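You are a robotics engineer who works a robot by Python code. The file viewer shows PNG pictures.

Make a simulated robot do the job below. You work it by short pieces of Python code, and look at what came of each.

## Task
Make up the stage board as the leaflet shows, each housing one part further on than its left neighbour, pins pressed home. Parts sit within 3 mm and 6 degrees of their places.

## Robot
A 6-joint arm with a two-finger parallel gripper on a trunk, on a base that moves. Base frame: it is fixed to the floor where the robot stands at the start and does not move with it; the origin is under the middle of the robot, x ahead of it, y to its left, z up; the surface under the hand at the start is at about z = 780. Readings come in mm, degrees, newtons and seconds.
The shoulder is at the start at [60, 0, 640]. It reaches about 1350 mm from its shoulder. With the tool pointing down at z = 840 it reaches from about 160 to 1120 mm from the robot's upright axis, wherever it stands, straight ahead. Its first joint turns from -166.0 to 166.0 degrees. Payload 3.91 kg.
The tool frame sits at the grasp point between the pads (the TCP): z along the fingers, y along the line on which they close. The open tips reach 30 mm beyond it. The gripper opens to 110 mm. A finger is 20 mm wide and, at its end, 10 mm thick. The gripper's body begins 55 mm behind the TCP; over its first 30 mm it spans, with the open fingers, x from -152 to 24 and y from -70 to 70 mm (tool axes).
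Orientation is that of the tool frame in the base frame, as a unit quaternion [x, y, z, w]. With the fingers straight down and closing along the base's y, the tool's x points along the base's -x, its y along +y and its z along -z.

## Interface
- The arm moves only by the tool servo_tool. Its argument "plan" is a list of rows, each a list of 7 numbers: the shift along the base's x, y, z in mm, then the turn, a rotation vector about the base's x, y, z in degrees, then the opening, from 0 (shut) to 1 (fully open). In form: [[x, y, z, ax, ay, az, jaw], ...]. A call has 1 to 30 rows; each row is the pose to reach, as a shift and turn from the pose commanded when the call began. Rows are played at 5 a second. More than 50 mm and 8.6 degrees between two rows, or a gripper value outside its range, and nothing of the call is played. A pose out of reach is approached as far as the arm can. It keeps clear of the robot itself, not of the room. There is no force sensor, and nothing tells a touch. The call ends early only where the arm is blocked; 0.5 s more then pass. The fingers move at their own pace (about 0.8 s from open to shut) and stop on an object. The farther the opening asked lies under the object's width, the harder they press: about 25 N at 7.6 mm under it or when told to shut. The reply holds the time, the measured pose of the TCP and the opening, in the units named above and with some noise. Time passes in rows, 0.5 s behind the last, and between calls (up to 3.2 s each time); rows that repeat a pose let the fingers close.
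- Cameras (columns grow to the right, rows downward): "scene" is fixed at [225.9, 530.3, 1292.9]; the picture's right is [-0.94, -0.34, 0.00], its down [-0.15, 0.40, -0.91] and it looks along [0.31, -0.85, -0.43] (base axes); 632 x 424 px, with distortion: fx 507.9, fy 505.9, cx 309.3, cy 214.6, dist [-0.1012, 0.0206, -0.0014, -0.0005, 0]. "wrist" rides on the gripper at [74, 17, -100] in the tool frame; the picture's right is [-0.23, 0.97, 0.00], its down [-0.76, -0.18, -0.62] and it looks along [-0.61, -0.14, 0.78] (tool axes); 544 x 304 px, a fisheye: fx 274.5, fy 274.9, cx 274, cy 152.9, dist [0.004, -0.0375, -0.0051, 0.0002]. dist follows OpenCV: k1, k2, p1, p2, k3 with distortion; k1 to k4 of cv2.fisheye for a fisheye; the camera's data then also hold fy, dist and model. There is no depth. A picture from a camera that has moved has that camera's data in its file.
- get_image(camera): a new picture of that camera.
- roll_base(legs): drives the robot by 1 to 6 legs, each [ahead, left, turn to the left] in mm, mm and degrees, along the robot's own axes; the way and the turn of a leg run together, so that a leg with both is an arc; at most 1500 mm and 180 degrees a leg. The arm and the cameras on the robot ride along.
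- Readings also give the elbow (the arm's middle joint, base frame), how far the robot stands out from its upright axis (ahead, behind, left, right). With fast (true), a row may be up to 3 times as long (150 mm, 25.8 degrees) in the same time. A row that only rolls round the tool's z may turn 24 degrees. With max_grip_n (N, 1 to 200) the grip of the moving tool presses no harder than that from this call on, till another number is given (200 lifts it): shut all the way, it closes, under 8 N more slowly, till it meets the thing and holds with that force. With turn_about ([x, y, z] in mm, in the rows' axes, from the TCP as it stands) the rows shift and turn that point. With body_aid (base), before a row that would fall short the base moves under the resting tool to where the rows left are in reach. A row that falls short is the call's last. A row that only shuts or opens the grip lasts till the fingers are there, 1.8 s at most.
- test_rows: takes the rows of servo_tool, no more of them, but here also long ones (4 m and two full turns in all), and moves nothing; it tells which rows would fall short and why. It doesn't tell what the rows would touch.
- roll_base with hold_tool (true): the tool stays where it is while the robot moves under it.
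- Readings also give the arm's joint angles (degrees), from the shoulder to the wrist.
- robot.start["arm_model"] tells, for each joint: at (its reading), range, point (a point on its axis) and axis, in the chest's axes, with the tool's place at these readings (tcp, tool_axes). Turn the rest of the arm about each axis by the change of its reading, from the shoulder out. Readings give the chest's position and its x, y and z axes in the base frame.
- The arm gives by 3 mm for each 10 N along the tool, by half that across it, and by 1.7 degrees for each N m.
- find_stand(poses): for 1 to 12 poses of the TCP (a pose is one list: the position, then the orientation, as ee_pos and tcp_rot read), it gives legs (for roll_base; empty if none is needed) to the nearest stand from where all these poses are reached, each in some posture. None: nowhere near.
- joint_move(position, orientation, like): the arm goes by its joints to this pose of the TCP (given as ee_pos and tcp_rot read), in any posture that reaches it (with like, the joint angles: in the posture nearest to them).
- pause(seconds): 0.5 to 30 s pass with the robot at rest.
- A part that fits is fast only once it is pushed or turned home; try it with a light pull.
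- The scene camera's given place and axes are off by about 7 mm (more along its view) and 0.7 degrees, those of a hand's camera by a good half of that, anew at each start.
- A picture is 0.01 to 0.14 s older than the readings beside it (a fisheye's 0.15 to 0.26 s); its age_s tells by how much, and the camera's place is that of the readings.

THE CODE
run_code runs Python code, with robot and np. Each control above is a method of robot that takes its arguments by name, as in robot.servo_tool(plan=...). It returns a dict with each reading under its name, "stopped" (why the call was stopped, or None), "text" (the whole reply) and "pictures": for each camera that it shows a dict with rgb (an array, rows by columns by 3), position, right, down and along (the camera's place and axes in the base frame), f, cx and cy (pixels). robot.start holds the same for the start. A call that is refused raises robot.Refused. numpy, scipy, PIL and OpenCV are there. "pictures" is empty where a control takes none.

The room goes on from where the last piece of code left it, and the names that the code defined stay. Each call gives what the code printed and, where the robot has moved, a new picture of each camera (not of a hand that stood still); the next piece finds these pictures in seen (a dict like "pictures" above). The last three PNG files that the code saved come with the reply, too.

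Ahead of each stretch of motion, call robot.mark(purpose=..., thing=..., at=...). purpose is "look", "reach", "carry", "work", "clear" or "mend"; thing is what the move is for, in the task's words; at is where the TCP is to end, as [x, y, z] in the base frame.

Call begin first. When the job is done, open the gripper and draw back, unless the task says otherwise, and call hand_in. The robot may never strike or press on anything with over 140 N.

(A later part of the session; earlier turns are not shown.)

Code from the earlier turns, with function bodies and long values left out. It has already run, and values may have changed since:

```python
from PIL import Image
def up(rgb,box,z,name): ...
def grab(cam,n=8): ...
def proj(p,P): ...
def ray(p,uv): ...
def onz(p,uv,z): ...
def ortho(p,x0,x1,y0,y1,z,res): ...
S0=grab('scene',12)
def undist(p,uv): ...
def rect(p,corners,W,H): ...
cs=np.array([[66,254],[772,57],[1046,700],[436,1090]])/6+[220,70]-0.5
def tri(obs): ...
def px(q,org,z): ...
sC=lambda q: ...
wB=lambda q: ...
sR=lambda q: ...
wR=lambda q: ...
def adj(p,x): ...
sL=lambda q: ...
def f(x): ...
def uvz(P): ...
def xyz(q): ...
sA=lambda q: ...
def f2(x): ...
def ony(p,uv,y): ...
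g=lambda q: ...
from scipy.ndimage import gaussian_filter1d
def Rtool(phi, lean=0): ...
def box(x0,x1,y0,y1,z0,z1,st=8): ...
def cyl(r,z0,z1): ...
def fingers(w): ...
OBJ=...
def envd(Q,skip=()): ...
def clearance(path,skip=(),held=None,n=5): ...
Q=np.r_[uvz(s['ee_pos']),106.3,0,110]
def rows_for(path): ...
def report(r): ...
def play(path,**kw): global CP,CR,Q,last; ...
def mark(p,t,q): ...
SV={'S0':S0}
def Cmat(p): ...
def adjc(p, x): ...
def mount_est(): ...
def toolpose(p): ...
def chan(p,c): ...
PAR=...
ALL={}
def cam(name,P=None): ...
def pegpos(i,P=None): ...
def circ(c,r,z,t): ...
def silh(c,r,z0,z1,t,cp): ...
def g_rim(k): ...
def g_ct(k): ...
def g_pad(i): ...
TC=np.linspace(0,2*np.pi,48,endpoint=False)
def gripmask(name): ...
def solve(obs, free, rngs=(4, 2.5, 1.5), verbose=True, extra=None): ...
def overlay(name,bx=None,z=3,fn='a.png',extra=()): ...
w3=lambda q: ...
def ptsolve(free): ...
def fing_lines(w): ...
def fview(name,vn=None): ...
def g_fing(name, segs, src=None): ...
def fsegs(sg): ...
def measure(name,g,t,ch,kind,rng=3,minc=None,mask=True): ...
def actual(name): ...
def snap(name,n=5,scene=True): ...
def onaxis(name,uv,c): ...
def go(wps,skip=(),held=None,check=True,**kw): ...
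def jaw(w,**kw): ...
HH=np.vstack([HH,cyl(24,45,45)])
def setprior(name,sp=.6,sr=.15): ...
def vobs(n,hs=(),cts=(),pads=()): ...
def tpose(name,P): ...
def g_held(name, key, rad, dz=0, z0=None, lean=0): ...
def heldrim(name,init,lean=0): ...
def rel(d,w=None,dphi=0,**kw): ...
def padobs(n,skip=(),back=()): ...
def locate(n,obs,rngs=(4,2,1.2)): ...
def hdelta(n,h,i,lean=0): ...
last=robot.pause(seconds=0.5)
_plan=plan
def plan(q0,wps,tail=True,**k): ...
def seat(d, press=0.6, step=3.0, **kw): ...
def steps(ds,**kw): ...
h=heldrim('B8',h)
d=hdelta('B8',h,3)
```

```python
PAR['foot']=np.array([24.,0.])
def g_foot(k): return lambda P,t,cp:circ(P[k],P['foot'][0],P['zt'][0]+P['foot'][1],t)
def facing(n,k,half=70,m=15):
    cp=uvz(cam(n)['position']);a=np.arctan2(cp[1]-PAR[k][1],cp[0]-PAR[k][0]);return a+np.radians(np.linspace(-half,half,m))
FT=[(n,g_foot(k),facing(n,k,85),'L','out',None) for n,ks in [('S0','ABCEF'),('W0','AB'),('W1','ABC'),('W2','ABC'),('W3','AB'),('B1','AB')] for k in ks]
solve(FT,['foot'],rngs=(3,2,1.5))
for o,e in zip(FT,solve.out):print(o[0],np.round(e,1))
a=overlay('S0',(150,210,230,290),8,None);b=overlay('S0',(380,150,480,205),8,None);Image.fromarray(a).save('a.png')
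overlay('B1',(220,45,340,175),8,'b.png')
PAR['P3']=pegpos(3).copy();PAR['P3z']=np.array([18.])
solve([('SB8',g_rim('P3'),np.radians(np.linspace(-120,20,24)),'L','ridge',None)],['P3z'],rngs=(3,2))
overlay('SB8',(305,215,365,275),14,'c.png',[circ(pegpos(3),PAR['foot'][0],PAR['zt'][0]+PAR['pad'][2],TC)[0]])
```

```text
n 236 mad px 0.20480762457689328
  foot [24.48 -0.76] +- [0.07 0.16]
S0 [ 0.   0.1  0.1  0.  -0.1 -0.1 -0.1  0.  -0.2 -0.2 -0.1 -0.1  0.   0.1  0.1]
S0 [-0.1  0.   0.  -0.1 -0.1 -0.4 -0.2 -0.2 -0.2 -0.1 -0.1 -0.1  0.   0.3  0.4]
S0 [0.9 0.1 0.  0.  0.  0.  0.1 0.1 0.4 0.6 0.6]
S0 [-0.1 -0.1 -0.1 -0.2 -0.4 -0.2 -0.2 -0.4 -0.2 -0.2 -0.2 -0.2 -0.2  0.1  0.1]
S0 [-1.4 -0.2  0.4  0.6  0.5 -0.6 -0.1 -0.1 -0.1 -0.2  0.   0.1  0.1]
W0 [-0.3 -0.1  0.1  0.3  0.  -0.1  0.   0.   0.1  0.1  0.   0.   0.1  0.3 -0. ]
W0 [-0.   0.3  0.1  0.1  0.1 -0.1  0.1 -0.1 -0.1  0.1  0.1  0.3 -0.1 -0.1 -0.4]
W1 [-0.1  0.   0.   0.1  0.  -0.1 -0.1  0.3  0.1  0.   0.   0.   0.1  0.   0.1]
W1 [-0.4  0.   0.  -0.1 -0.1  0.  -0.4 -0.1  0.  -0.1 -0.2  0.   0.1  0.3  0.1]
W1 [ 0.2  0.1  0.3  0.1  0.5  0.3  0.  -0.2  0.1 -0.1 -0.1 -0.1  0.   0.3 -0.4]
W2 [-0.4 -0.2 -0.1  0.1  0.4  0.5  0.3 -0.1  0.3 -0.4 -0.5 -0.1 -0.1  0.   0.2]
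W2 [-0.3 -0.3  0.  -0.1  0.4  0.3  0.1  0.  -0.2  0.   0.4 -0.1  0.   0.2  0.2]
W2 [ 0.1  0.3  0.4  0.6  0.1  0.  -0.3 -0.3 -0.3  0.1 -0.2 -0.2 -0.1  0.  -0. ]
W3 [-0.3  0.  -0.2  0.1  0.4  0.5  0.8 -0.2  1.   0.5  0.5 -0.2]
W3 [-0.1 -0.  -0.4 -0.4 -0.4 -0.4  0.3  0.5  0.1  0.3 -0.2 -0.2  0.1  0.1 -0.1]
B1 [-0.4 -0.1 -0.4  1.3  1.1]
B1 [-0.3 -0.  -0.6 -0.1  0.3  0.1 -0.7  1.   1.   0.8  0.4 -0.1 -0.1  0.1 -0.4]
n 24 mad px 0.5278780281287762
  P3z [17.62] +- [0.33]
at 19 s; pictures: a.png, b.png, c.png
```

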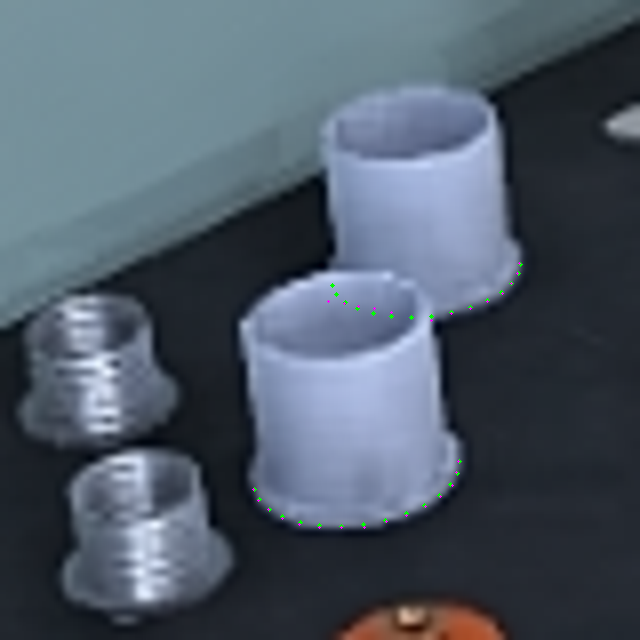

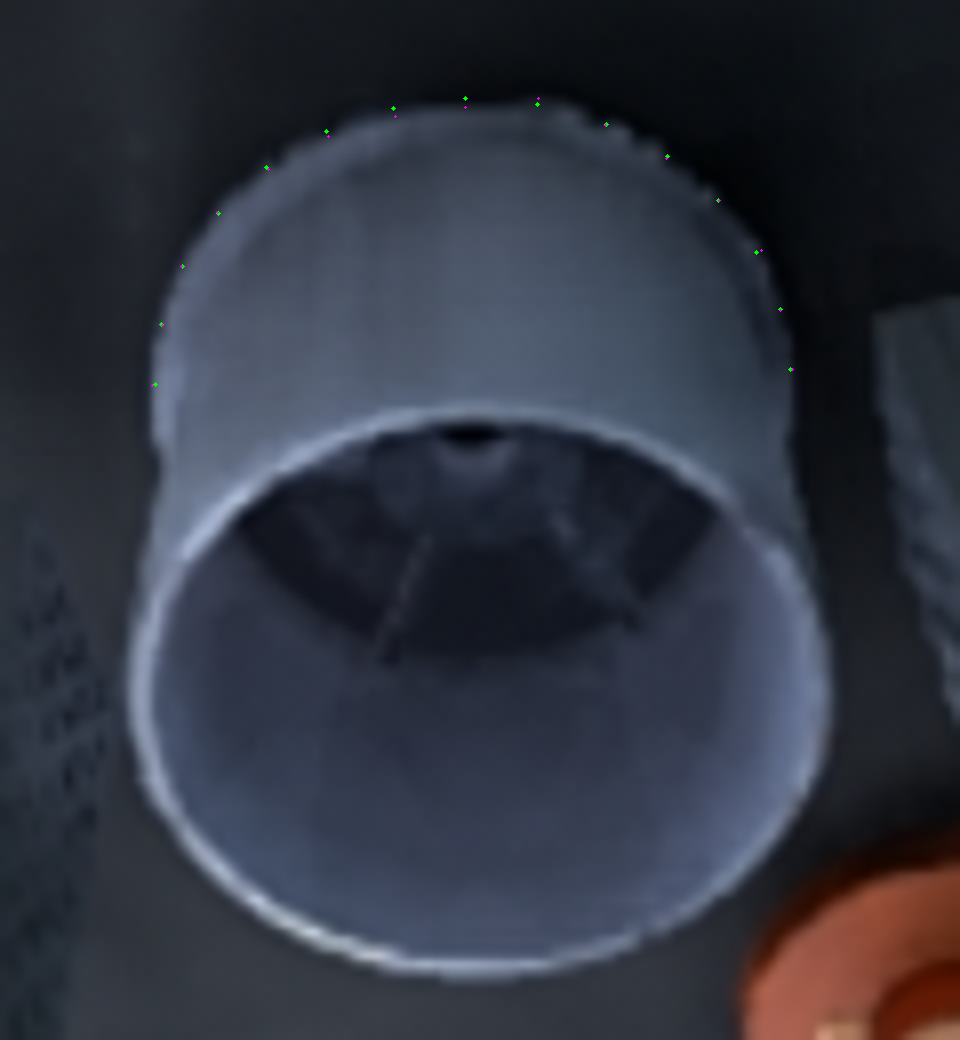

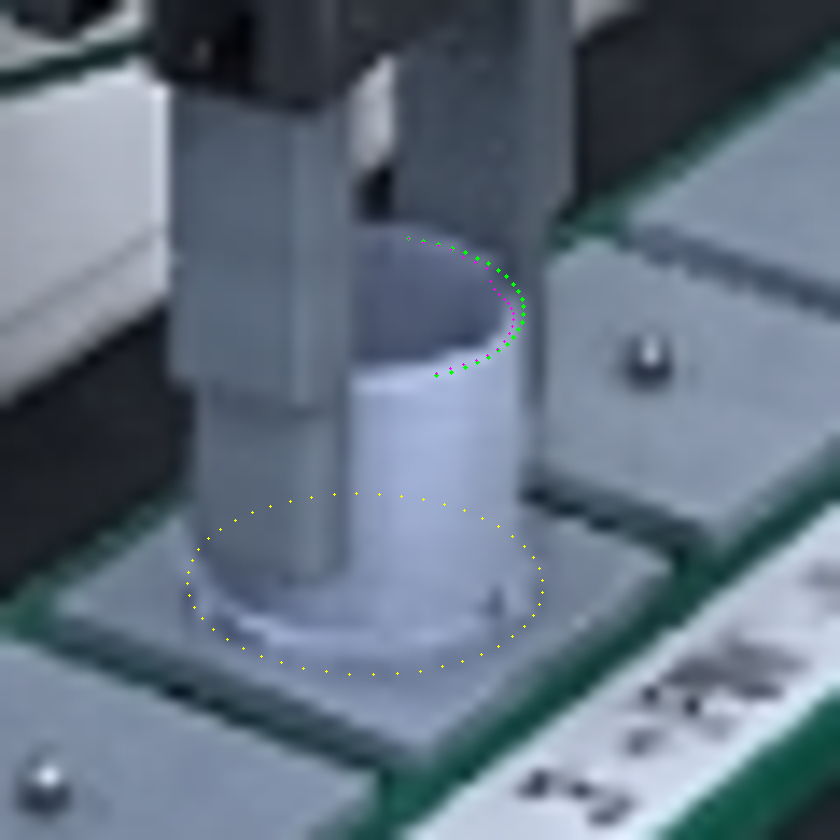

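```python
mark('clear','housing',[*pegpos(3),845])
steps([[.3,-.5,3.2,36],[.3,-.5,3.2,56],[.3,-.5,3.2,56]]);snap('B9');locate('B9',padobs('B9',back=[3]));h=heldrim('B9',h);d=hdelta('B9',h,3)
PAR['P3']=pegpos(3).copy();PAR['P3t']=np.zeros(2)
def g_rimt(k):
    def g(P,t,cp):
        X,T,n=g_rim(k)(P,t,cp);X[:,2]+=n[:,:2]@np.radians(P[k+'t'])*P['hs'][0];return X,T,n
    return g
solve([('B9',g_rimt('P3'),TC,'L','ridge',None,False),('SB9',g_rimt('P3'),np.radians(np.linspace(-150,60,24)),'L','ridge',None)],['P3','P3z','P3t'],rngs=(3,2))
print(pegpos(3))
overlay('SB9',(305,215,365,275),14,'c.png',[circ(pegpos(3),PAR['foot'][0],PAR['zt'][0]+PAR['pad'][2],TC)[0]])
overlay('B9',(200,35,360,180),7,'b.png',[circ(pegpos(3),PAR['foot'][0],PAR['zt'][0]+PAR['pad'][2],TC)[0]])
```

```text
t 19.5 stopped None tcp [130.62 541.32 844.1 ] err [-1.54 -0.07  2.43] rot err [-0.38  0.16 -0.18] w 56.2 q7 158.0
B9 cam-derived tcp [130.34 541.92 844.11] off [-1.82  0.53  2.43] rot [-0.28  0.15 -0.17]
B9 n 118 mad 0.20 tcp [130.63 541.07 844.11] off [-1.53 -0.32  2.44] vs read [ 0.01 -0.25  0.01] rot [-0.34  0.2  -0.25]
B9 held rim in tool [ 1.03 -1.21  3.38] n 40 mad 0.36441662843271544
delta [ 0.53 -0.56 -3.17]
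n 67 mad px 0.38045989174356654
  P3 [129.17 541.71] +- [0.07 0.17]
  P3z [18.18] +- [0.24]
  P3t [-2.33 -0.41] +- [0.51 0.44]
[129.72 541.18]
at 20 s; pictures: scene, wrist, c.png, b.png
```

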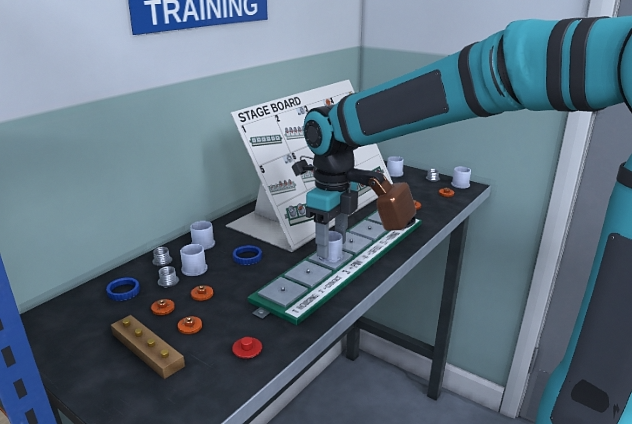

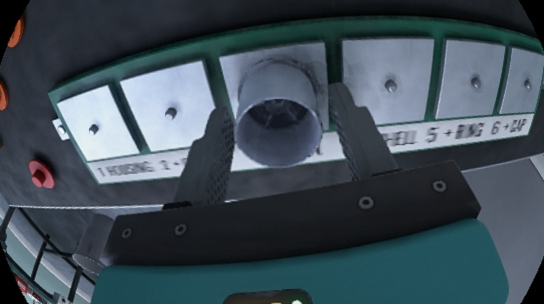

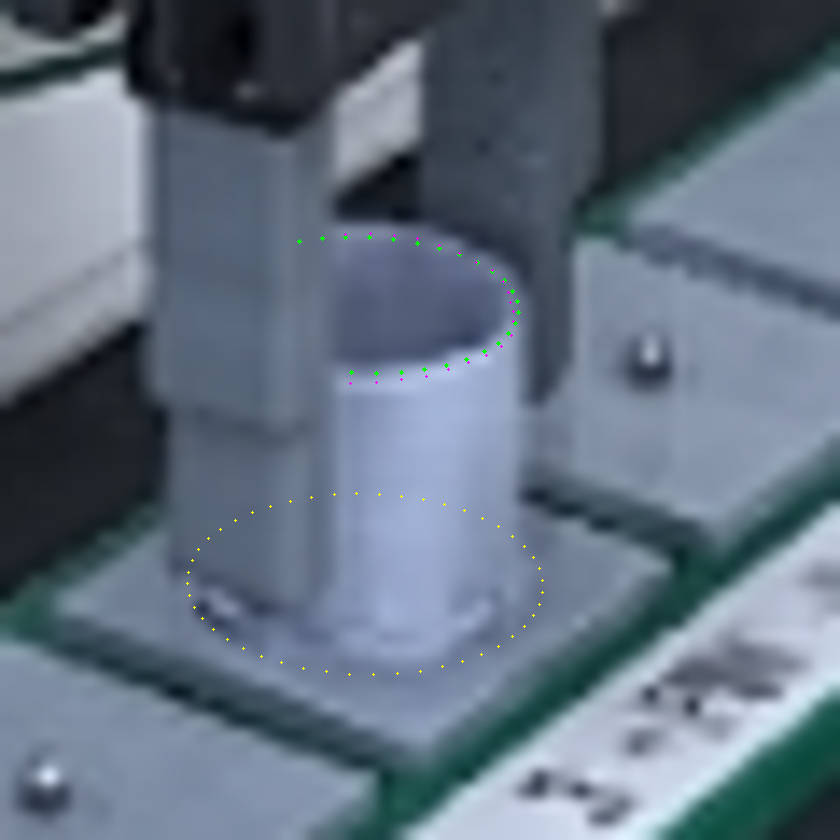

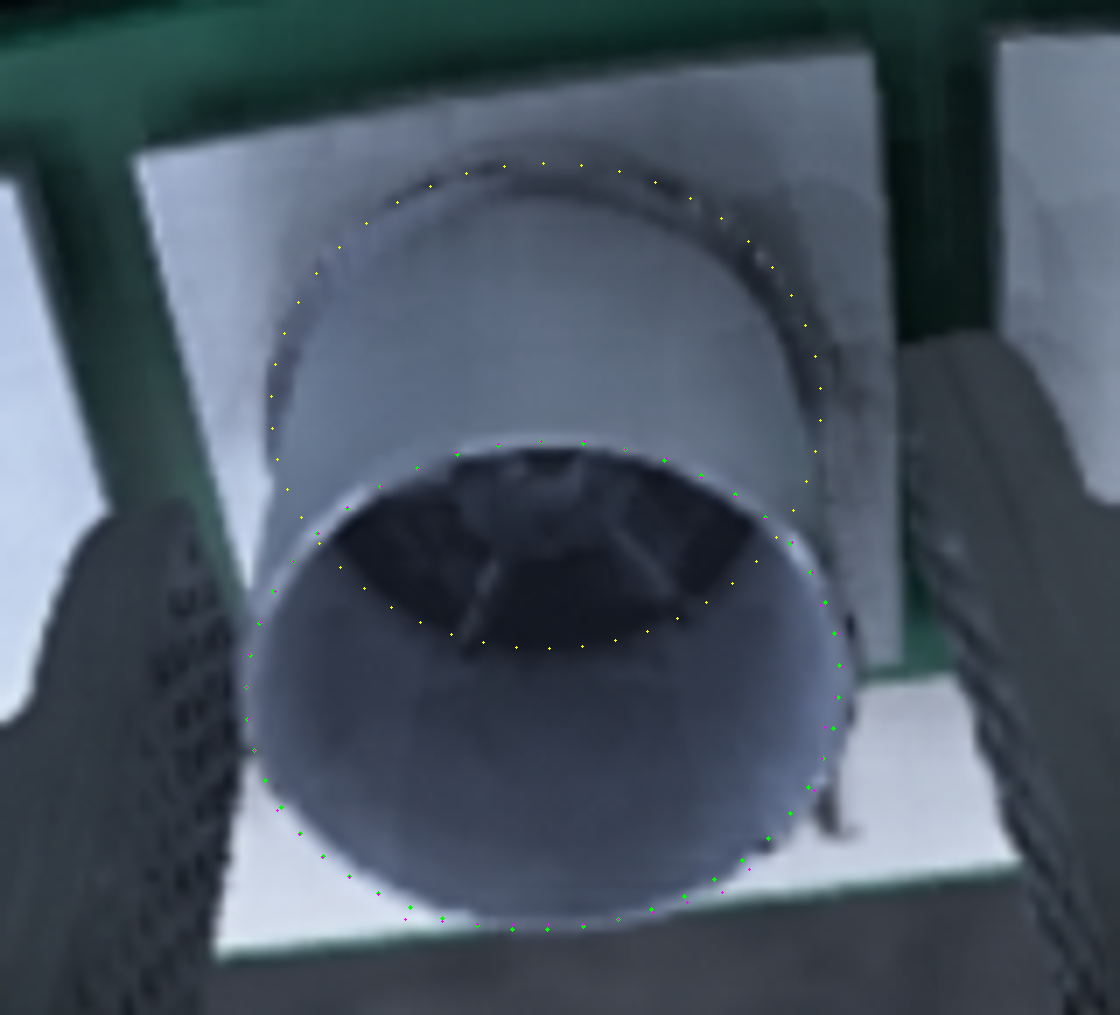

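```python
Sx=cam('S0')
print('skirting right',uvz(onz(Sx,[sA((718,1048)),sA((490,950)),sA((160,797))],0)),'back',uvz(onz(Sx,[sA((0,892)),sA((100,808))],0)))
print('back edge',uvz(onz(Sx,[sL((85,856)),sL((610,607)),sL((1020,402))],780.5)))
print('right edge',uvz(onz(Sx,[sR((1118,316)),sR((520,178))],780.5)),uvz(onz(cam('W3'),[w3((1350,30)),w3((1345,230)),w3((1316,444))],780.5)))
print('leaf',uvz(onz(Sx,cs[2:],780.5)),uvz(onz(cam('B1'),w3((678,44)),780.5)))
# green/white boundary: same height on both walls, seen from scene and wrist
def line_plane(c,uvs):
    D=uvz(ray(c,uvs));o=uvz(c['position']);return o,D
im=S0['rgb'].astype(float)
def bound(x,y0,y1):
    col=(im[y0:y1,x-1:x+2,0]-im[y0:y1,x-1:x+2,1]).mean(1);g=-np.gradient(gaussian_filter1d(col,1));j=g.argmax();return [x,y0+j]
br=[bound(x,40,80) for x in (375,400,430,460,520,550)];bb=[bound(x,40,135) for x in (10,60,120,180,240,300,340)]
print(br,bb)
o,Dr=line_plane(Sx,br);_,Db=line_plane(Sx,bb)
for wu in (740,750,760,770):
    zr=o[2]+(wu-o[0])/Dr[:,0]*Dr[:,2];z=zr.mean();vb=o[1]+(z-o[2])/Db[:,2]*Db[:,1];print(wu,zr,vb)
w4=lambda q:px(q,(0,0),4)
ow,Dw=line_plane(cam('W0'),[w4((20,660)),w4((150,890)),w4((300,1070))])
for wu in (740,750,760,770):print(wu,ow[2]+(wu-ow[0])/Dw[:,0]*Dw[:,2],ow[1]+(wu-ow[0])/Dw[:,0]*Dw[:,1])
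# room corner
o,D=line_plane(Sx,[[362,10],[361,45]]);o2,D2=line_plane(cam('W2'),[w3((1580,252)),w3((1625,300))])
for a,b in((0,0),(1,1)):
    t=np.linalg.solve(np.stack([D[a,:2],-D2[b,:2]],1),(o2-o)[:2]);print('corner',o[:2]+t[0]*D[a,:2])
up(ALL['W1']['rgb'],(150,0,290,80),9,'a.png')
```

```text
skirting right [[739.86 272.96   0.  ]
 [734.87 474.82   0.  ]
 [737.05 813.56   0.  ]] back [[543.44 860.75   0.  ]
 [690.35 850.88   0.  ]]
back edge [[-324.76  866.13  780.5 ]
 [ -50.84  858.63  780.5 ]
 [ 263.42  862.29  780.5 ]]
right edge [[710.86 427.06 780.5 ]
 [707.86 681.79 780.5 ]] [[711.67 592.63 780.5 ]
 [711.32 523.11 780.5 ]
 [711.44 429.92 780.5 ]]
leaf [[547.74 628.49 780.5 ]
 [121.86 630.1  780.5 ]] [[539.81 623.29 780.5 ]]
[[375, np.int64(48)], [400, np.int64(50)], [430, np.int64(53)], [460, np.int64(56)], [520, np.int64(63)], [550, np.int64(67)]] [[10, np.int64(120)], [60, np.int64(109)], [120, np.int64(95)], [180, np.int64(82)], [240, np.int64(69)], [300, np.int64(132)], [340, np.int64(49)]]
740 [1098.36 1099.73 1099.97 1100.5  1099.89 1098.84] [881.71 877.42 879.95 878.44 880.54 472.31 877.68]
750 [1096.85 1098.22 1098.47 1098.99 1098.38 1097.33] [887.95 883.63 886.17 884.66 886.77 475.42 883.89]
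760 [1095.33 1096.71 1096.96 1097.49 1096.88 1095.82] [894.19 889.83 892.39 890.87 893.   478.53 890.1 ]
770 [1093.81 1095.2  1095.45 1095.99 1095.37 1094.3 ] [900.43 896.04 898.62 897.08 899.23 481.64 896.3 ]
740 [1101.25 1103.91 1103.42] [450.82 544.48 657.02]
750 [1096.65 1099.4  1098.89] [455.62 552.55 669.03]
760 [1092.05 1094.9  1094.37] [460.41 560.62 681.04]
770 [1087.45 1090.39 1089.84] [465.21 568.69 693.05]
corner [755.31 872.05]
corner [762.05 875.65]
at 20 s; pictures: a.png
```

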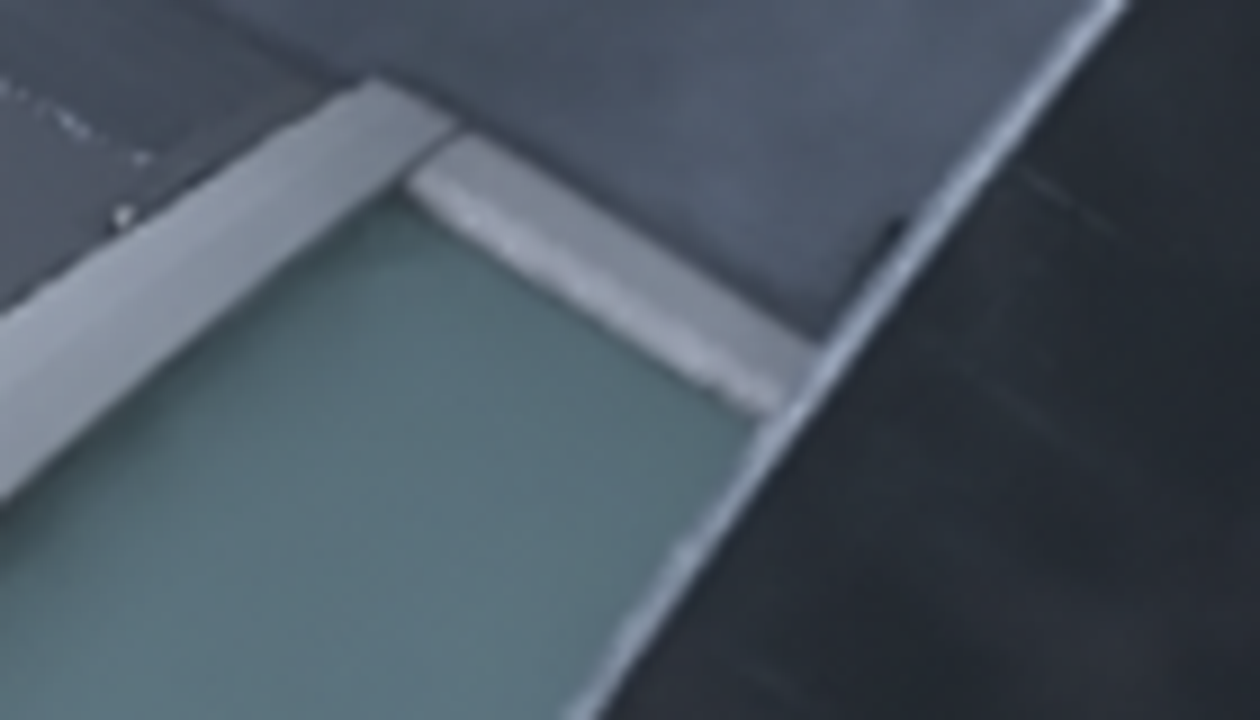

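```python
WALL_U,WALL_V=748,868
OBJ['P3']=(*pegpos(3),24,841)
for k in('A','C','E','F','c1','c2','c3','c4','c5'): OBJ[k]=(*PAR[k],*OBJ[k][2:])
OFF=np.array([-2.3,-1.0,1.6]);a=PAR['A'];ZG=826.5
mark('reach','housing',[*a,ZG])
go([[*(Q[:2]+OFF[:2]),895,-85,0,56],[*(a+[-40,0]),895,-90,0,58],[*a,872,-90,0,58]],check=2,vend=10);snap('A1')
locate('A1',vobs('A1','A',['c2','c1'],[5,6]))
overlay('A1');up(SV['A1']['rgb'],(400,40,560,220),6,'b.png')
```

```text
18 rows; clear [((4.0, 0), ('fing', 'P3')), ((10.6, 17), ('body', 'rwall')), ((20.6, 17), ('fing', 'A'))]
t 23.5 stopped None tcp [665.88 490.92 874.4 ] err [-3.86 -2.22  4.  ] rot err [-0.03  0.23  0.09] w 56.8 q7 122.2
A1 cam-derived tcp [665.27 490.91 873.74] off [-4.47 -2.23  3.34] rot [-0.04  0.24  0.12]
A1 n 136 mad 0.18 tcp [665.83 491.06 873.56] off [-3.91 -2.08  3.16] vs read [-0.05  0.14 -0.84] rot [-0.09  0.26  0.08]
at 24 s; pictures: scene, wrist, a.png, b.png
```

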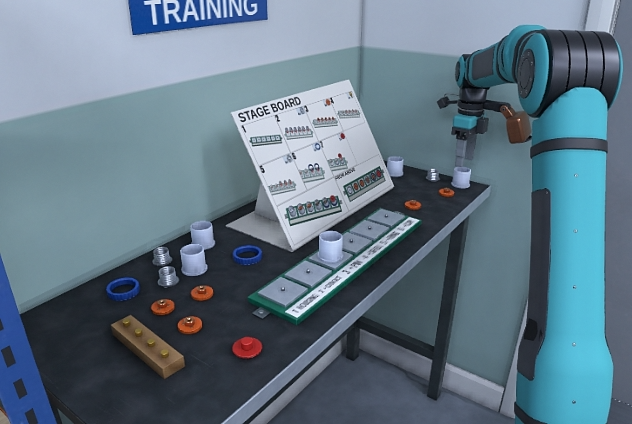

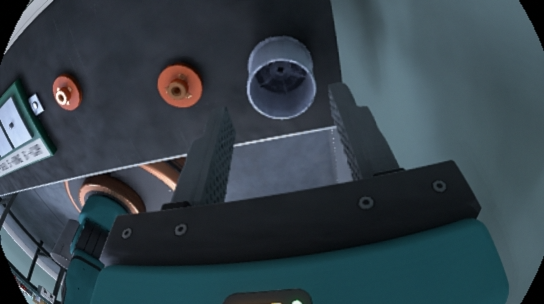

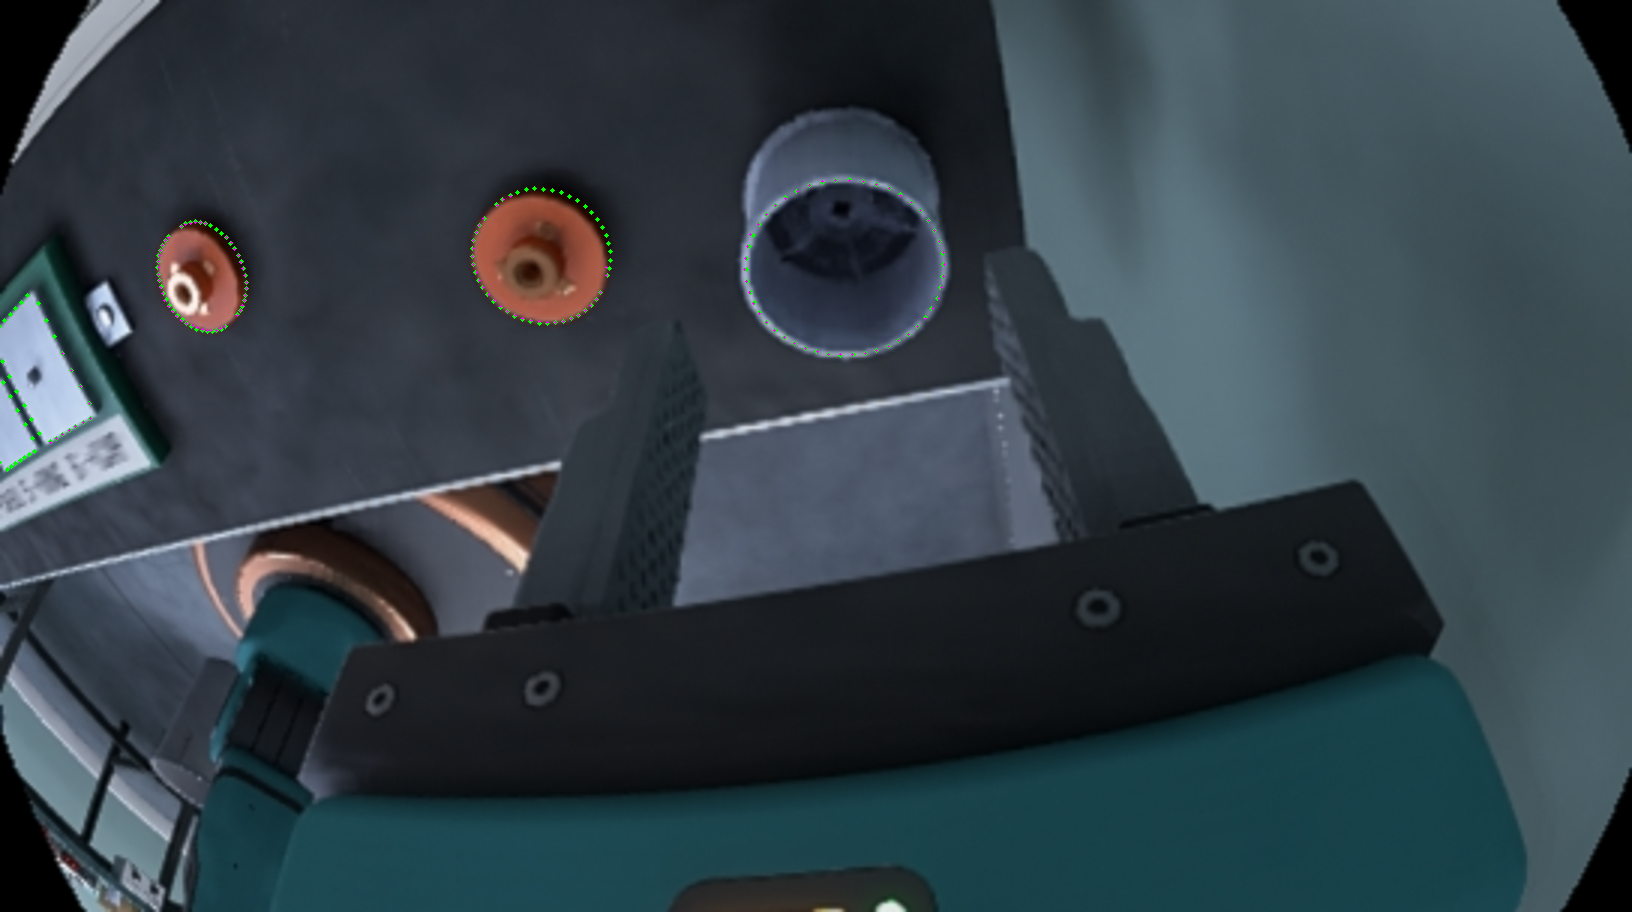

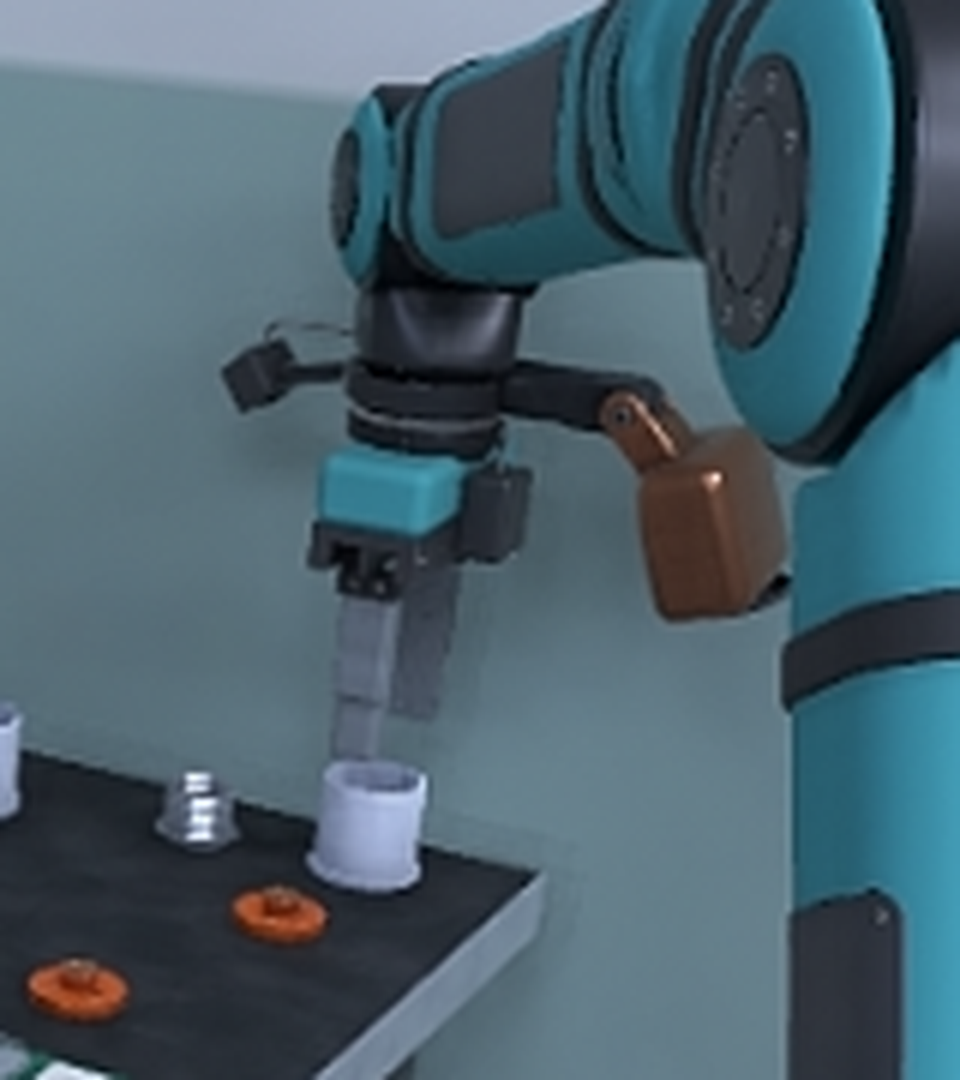

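```python
o,R=actual('A1');OFF=o-Q[:3]
go([[*a,862,-90,0,58],[*a,ZG,-90,0,56]],skip=['A'],vend=8,blend=10,tail=False) if False else None
def go(wps,skip=(),held=None,check=True,**kw):
    pk={k:kw.pop(k) for k in('vmax','acc','blend','vend','tail') if k in kw}
    W=[np.r_[np.array(w[:3],float)-OFF,w[3:]] for w in wps];pa=plan(Q,W,**pk)
    if check:
        pb=pa.copy();pb[:,:3]+=OFF;c=clearance(pb,skip,held,3);print(len(pa),'rows; clear',c)
        assert c[0][0][0]>=(check if check is not True else 4),'too close'
    return play(pa,**kw)
go([[*a,862,-90,0,58],[*a,ZG,-90,0,56]],skip=['A'],vend=8,blend=10,tail=False)
jaw(36);snap('A2');locate('A2',vobs('A2','',['c2','c1'])+[('A2',g_rim('A'),TC,'L','ridge',None)]);h=heldrim('A2',[0,0,4])
del OBJ['A'];p4=pegpos(4);ZS=ZG+18;mark('carry','housing',[*p4,ZS])
OFF=(OFF+np.array([-2.3,-1.0,2.2]))/2
go([[*a,ZG+48,-90,0,36],[*p4+[30,0],ZG+48,-88,0,36],[*p4,ZS+11,-88,0,36]],held=HH,check=-1,vend=8);snap('A3')
locate('A3',padobs('A3',back=[3,4]));h=heldrim('A3',h);d=hdelta('A3',h,4)
overlay('A3')
```

```text
4 rows; clear [((10.6, 3), ('body', 'rwall')), ((16.5, 3), ('fing', 'table')), ((23.3, 3), ('fing', 'c2'))]
t 24.8 stopped None tcp [670.79 492.67 826.6 ] err [-0.57 -1.56  3.26] rot err [-0.03  0.23  0.09] w 56.8 q7 122.2
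t 25.4 stopped None tcp [670.77 493.08 826.4 ] err [-0.59 -1.14  3.06] rot err [-0.03  0.23  0.09] w 43.5 q7 122.2
A2 cam-derived tcp [668.84 493.79 824.95] off [-2.51 -0.44  1.61] rot [0.01 0.15 0.08]
A2 n 123 mad 0.21 tcp [667.55 492.7  825.86] off [-3.8  -1.52  2.53] vs read [-3.22 -0.38 -0.54] rot [-0.14  0.32  0.03]
A2 held rim in tool [-0.51 -0.11  3.58] n 41 mad 0.19018861647191215
17 rows; clear [((9.9, 0), ('body', 'rwall')), ((12.6, 0), ('held', 'table')), ((13.5, 16), ('held', 'board'))]
t 29.0 stopped None tcp [202.01 540.52 854.  ] err [-2.81 -1.88  1.18] rot err [-0.13  0.09 -0.4 ] w 43.1 q7 153.7
A3 cam-derived tcp [201.48 541.92 854.18] off [-3.34 -0.49  1.36] rot [-0.12  0.05 -0.25]
A3 n 114 mad 0.12 tcp [204.55 541.34 855.34] off [-0.27 -1.07  2.52] vs read [2.54 0.81 1.34] rot [-0.1  -0.04 -0.36]
A3 held rim in tool [-0.54 -0.21  3.68] n 40 mad 0.2298238281028786
delta [ -2.68   0.15 -14.09]
at 29 s; pictures: scene, wrist, a.png
```

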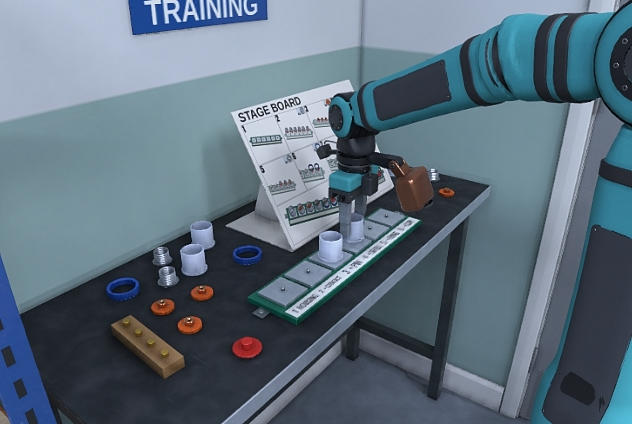

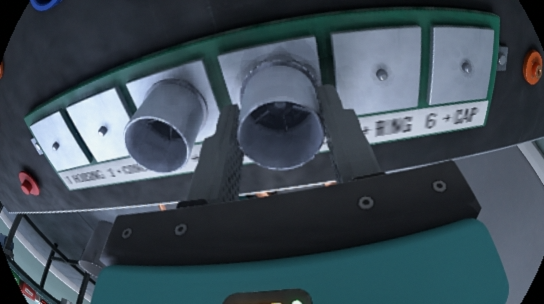

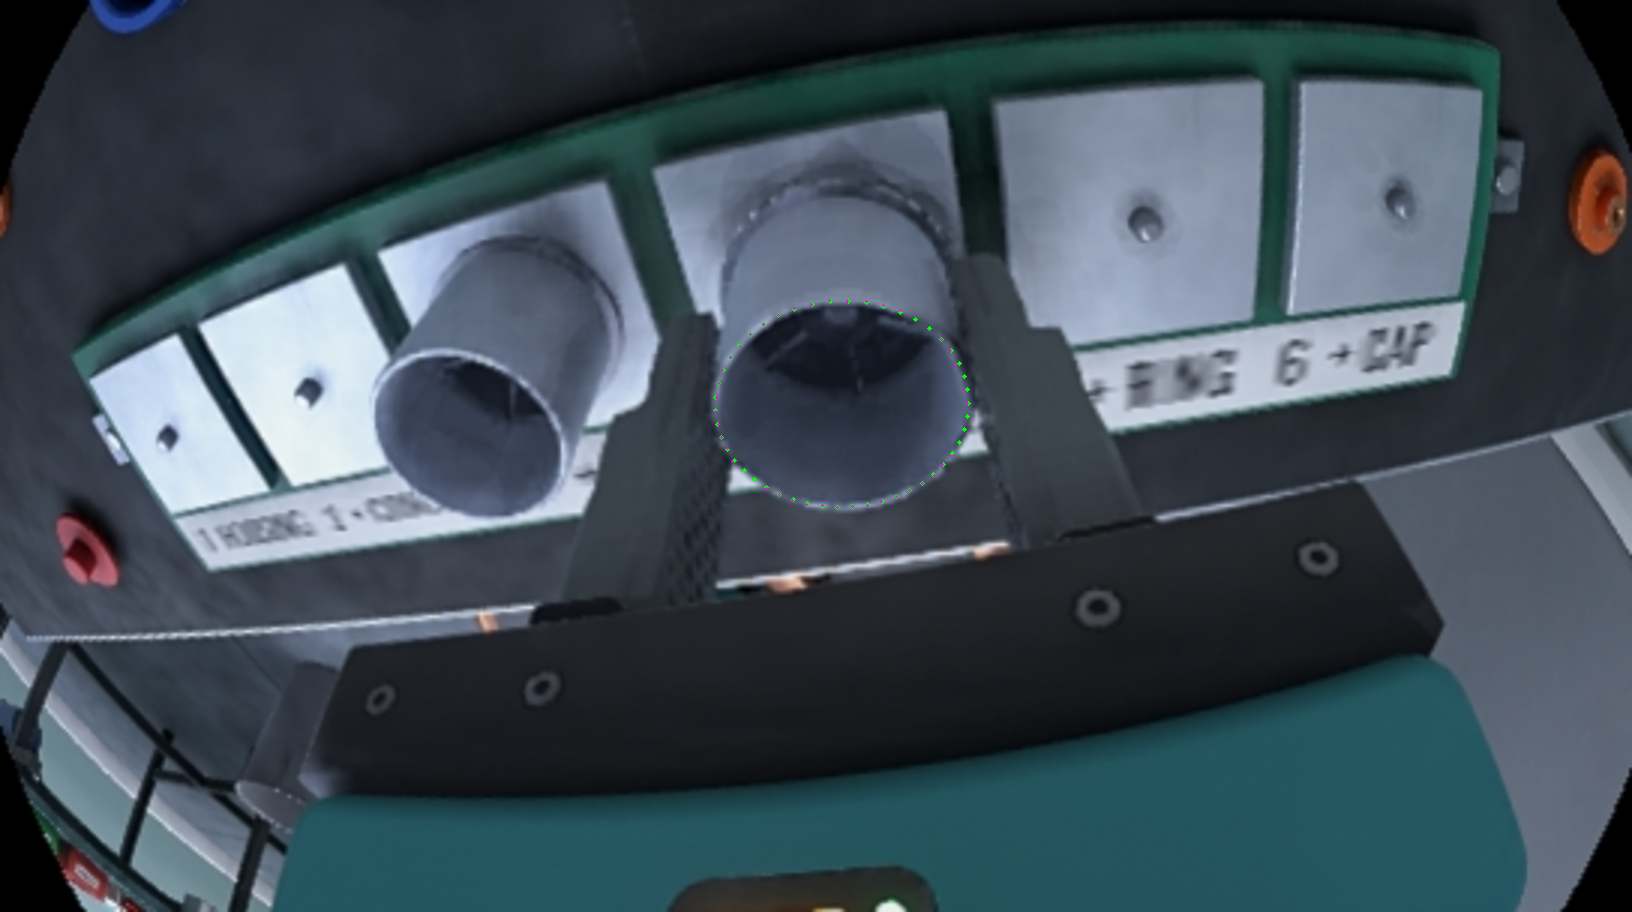

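```python
print(last['text'])
last=robot.pause(seconds=0.5);report(last)
snap('A4');locate('A4',padobs('A4',back=[3,4]));h=heldrim('A4',h);d=hdelta('A4',h,4)
print(ALL['A3']['age_s'],ALL['A4']['age_s']);print(last['text'])
```

```text
time_s: 29.0
ee_pos: [462.1, -345.6, 854.0]
tcp_rot: [0.992, -0.128, -0.001, -0.001]
width: 43.1
joint angles: [40.8, -3.7, 0.0, 116.9, 0.1, 66.7, 153.7]
elbow: [64.9, -3.5, 1237.9]
joints allow a turn about the tool's z of: [10.0, -320.0]
robot x, y, heading: [0.8, -1.4, -0.1]
stands out: [557.0, 305.0, 305.0, 416.0]
chest position: [60.9, -0.5, 639.7]
chest axes: [[1.0, 0.0, -0.0022], [0.0, 1.0, 0.0011], [0.0022, -0.0011, 1.0]]
t 29.5 stopped None tcp [203.33 541.01 853.2 ] err [-1.49 -1.39  0.38] rot err [-0.13  0.09 -0.4 ] w 43.1 q7 153.7
A4 cam-derived tcp [201.75 541.48 854.71] off [-3.08 -0.93  1.89] rot [-0.13  0.08 -0.26]
A4 n 114 mad 0.13 tcp [203.53 541.35 854.43] off [-1.29 -1.06  1.61] vs read [0.2  0.34 1.23] rot [-0.11  0.12 -0.38]
A4 held rim in tool [-0.5  -0.23  3.63] n 38 mad 0.2399166615873062
delta [ -1.51   0.1  -13.24]
0.179 0.188
time_s: 29.5
ee_pos: [462.2, -347.0, 853.2]
tcp_rot: [0.992, -0.128, -0.001, -0.001]
width: 43.1
joint angles: [40.9, -3.7, 0.0, 116.9, 0.1, 66.8, 153.7]
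elbow: [64.9, -3.5, 1237.9]
robot x, y, heading: [0.8, -1.4, -0.1]
stands out: [556.0, 305.0, 305.0, 416.0]
chest position: [60.9, -0.5, 639.7]
chest axes: [[1.0, 0.0, -0.0022], [0.0, 1.0, 0.0011], [0.0022, -0.0011, 1.0]]
at 30 s; pictures: scene, wrist
```

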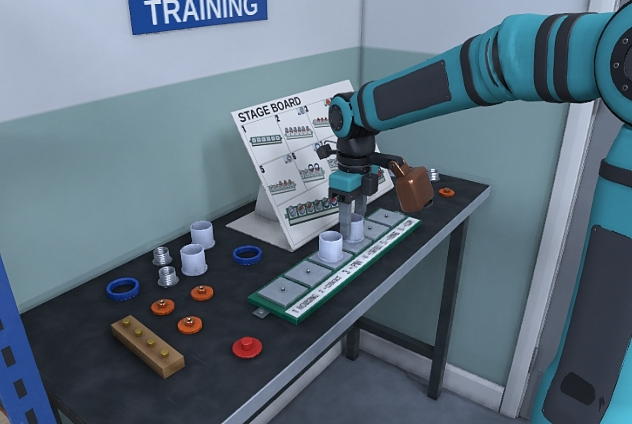

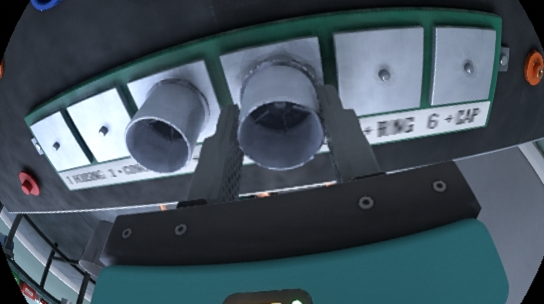

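```python
def arcs(*a,step=6): return np.radians(np.concatenate([np.arange(x,y,step) for x,y in a]))
PAR['P3t']=np.zeros(2)
ob=[('B9',g_rim('P3'),arcs((20,160),(255,285)),'L','ridge',None,False),('A4',g_rim('P3'),arcs((-20,140),(245,290)),'L','ridge',None)]
h0=PAR['hs'].copy()
solve(ob,['P3','P3z'],rngs=(3,2,1));print(solve.out)
a=overlay('B9',(220,80,340,180),7,None);b=overlay('A4',(110,80,230,180),7,None);Image.fromarray(np.hstack([a,b])).save('a.png')
solve([('SA1',g_rim('P3'),TC,'L','ridge',None)],['P3z'],rngs=(2,1));print(solve.out)
ex=[circ(pegpos(3),24.5,796.6,TC)[0]]
a=overlay('SA1',(305,220,360,275),14,None,ex)
solve.obs=[];b=overlay('SA1',(165,232,220,287),14,None,[circ(PAR['E'],24.5,780.4,TC)[0],circ(PAR['E'],20.8,822.2,TC)[0]]);Image.fromarray(np.hstack([a,b])).save('b.png')
overlay('A4',(110,55,230,180),9,'c.png',ex)
```

```text
n 60 mad px 0.1800571190623796
  P3 [129.45 541.86] +- [0.09 0.11]
  P3z [18.25] +- [0.19]
[array([ 0.61, -0.01, -0.38, -0.  ,  0.25,  0.  ,  0.13, -0.12,  0.01, -0.24,  0.01, -0.11, -0.23, -0.23,  0.14,  0.27, -0.11,  0.02,  0.27,  0.14,  0.01,
        0.14, -0.11, -0.49,  0.1 ,  0.22,  0.1 , -0.28,  0.1 ]), array([ 0.38,  0.26,  0.01,  0.01,  0.02,  0.14, -0.11, -0.23,  0.02, -0.1 ,  0.02,  0.14, -0.11, -0.11, -0.23, -0.11,  0.14,  0.14, -0.11, -0.12,  0.13,
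       -0.12,  0.12,  0.12,  0.12, -0.01, -0.01, -0.77, -0.9 , -0.64, -0.52])]
n 48 mad px 0.18058535086141583
  P3z [17.73] +- [0.19]
[array([-0.01, -0.26, -0.26, -0.14, -0.02, -0.02, -0.01, -0.01, -0.01,  0.24,  0.24,  0.11, -0.14, -0.26, -0.13,  0.12, -0.  , -0.12, -0.12, -0.24,  0.01,
        0.01,  0.01, -0.11, -0.24, -0.11,  0.14,  0.02, -0.23, -0.23,  0.02,  0.02,  0.02,  0.14,  0.14,  0.14,  0.26,  0.26,  0.13,  0.26,  0.25,  0.25,
        0.12,  0.12,  0.11,  0.11,  0.24,  0.11])]
at 30 s; pictures: a.png, b.png, c.png
```

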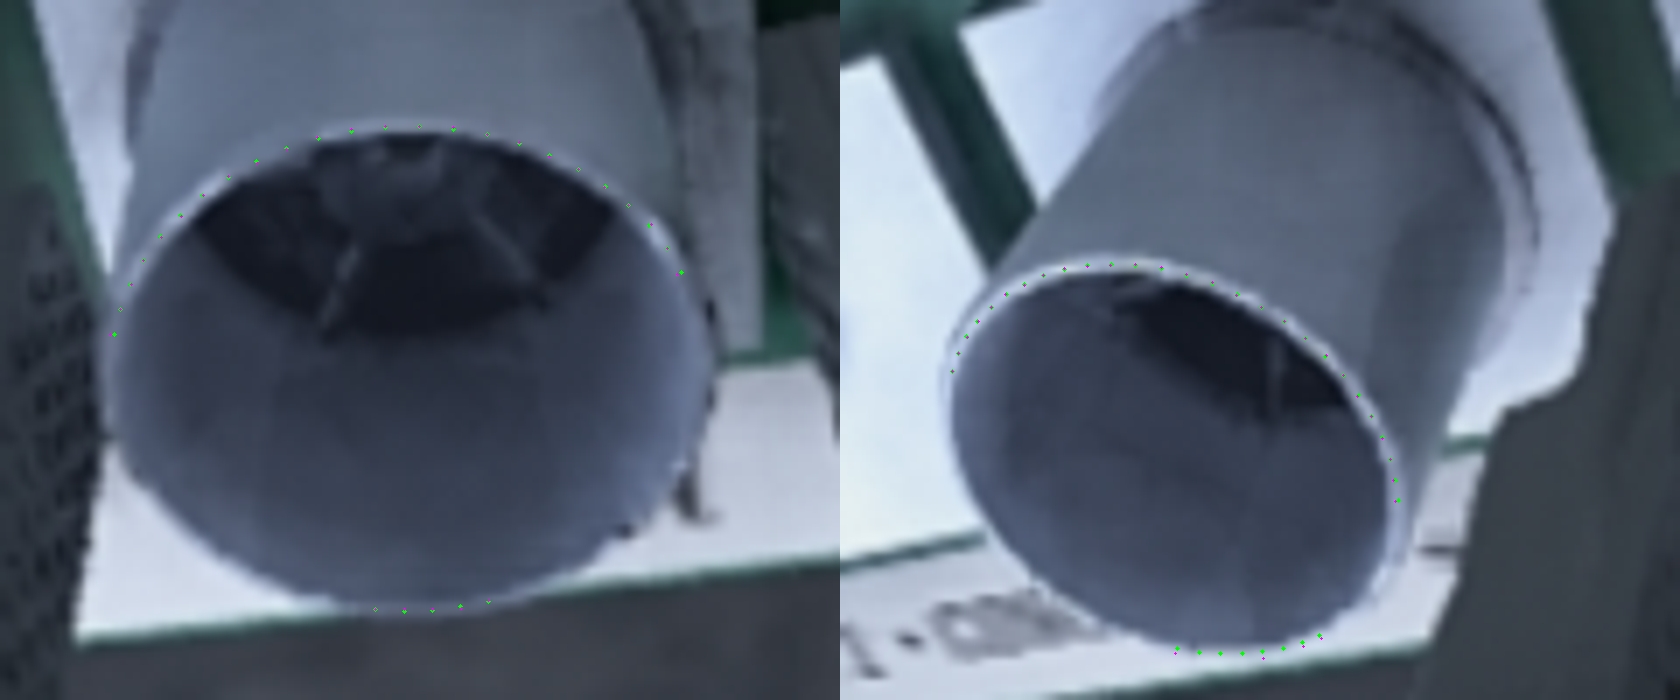

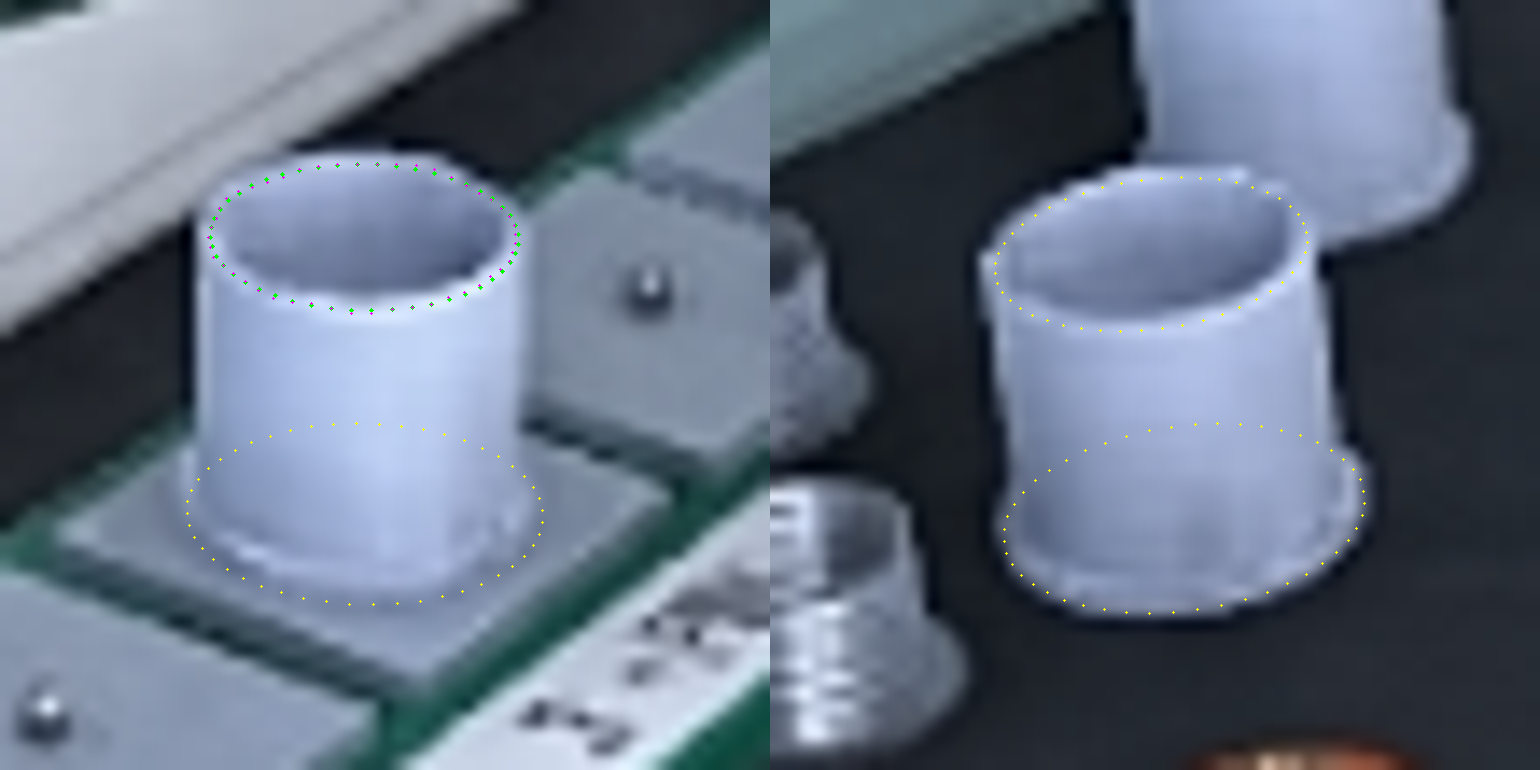

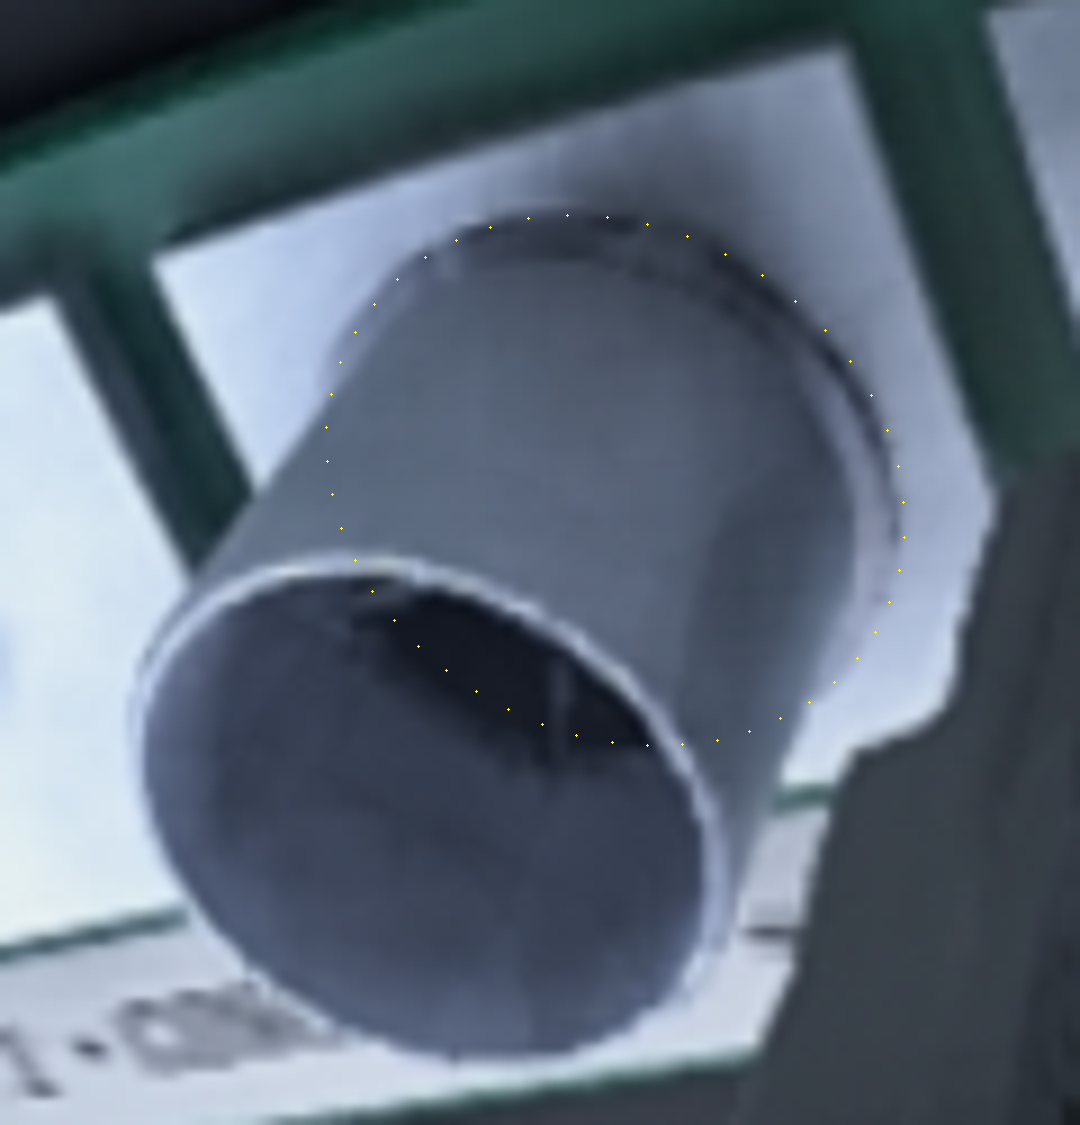

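```python
HSEAT=3.0
def seat(d,press=.6,step=3.,first=-1.,**kw):
    z1=d[2]-press;n=max(1,int(np.ceil(abs(z1-first)/step)));zs=np.r_[first,np.linspace(first,z1+.15,n+1)[1:],z1]
    return play([np.r_[Q[:2]+d[:2],Q[2]+z,Q[3:]] for z in zs],**kw)
seat(d+[0,0,HSEAT],press=1.5,step=2.6);snap('A5');locate('A5',padobs('A5',back=[3,4]));h=heldrim('A5',h);d=hdelta('A5',h,4)
```

```text
t 31.1 stopped None tcp [201.6  541.24 844.5 ] err [-1.72 -1.28  3.42] rot err [-0.13  0.09 -0.4 ] w 43.1 q7 153.9
A5 cam-derived tcp [199.66 541.21 843.41] off [-3.65 -1.3   2.33] rot [-0.07  0.06 -0.3 ]
A5 n 117 mad 0.12 tcp [201.4  541.57 844.36] off [-1.92 -0.94  3.28] vs read [-0.2   0.33 -0.14] rot [-0.07  0.1  -0.37]
A5 held rim in tool [-0.48 -0.19  3.52] n 38 mad 0.47917023985219354
delta [ 0.58 -0.16 -3.27]
at 31 s; pictures: scene, wrist
```

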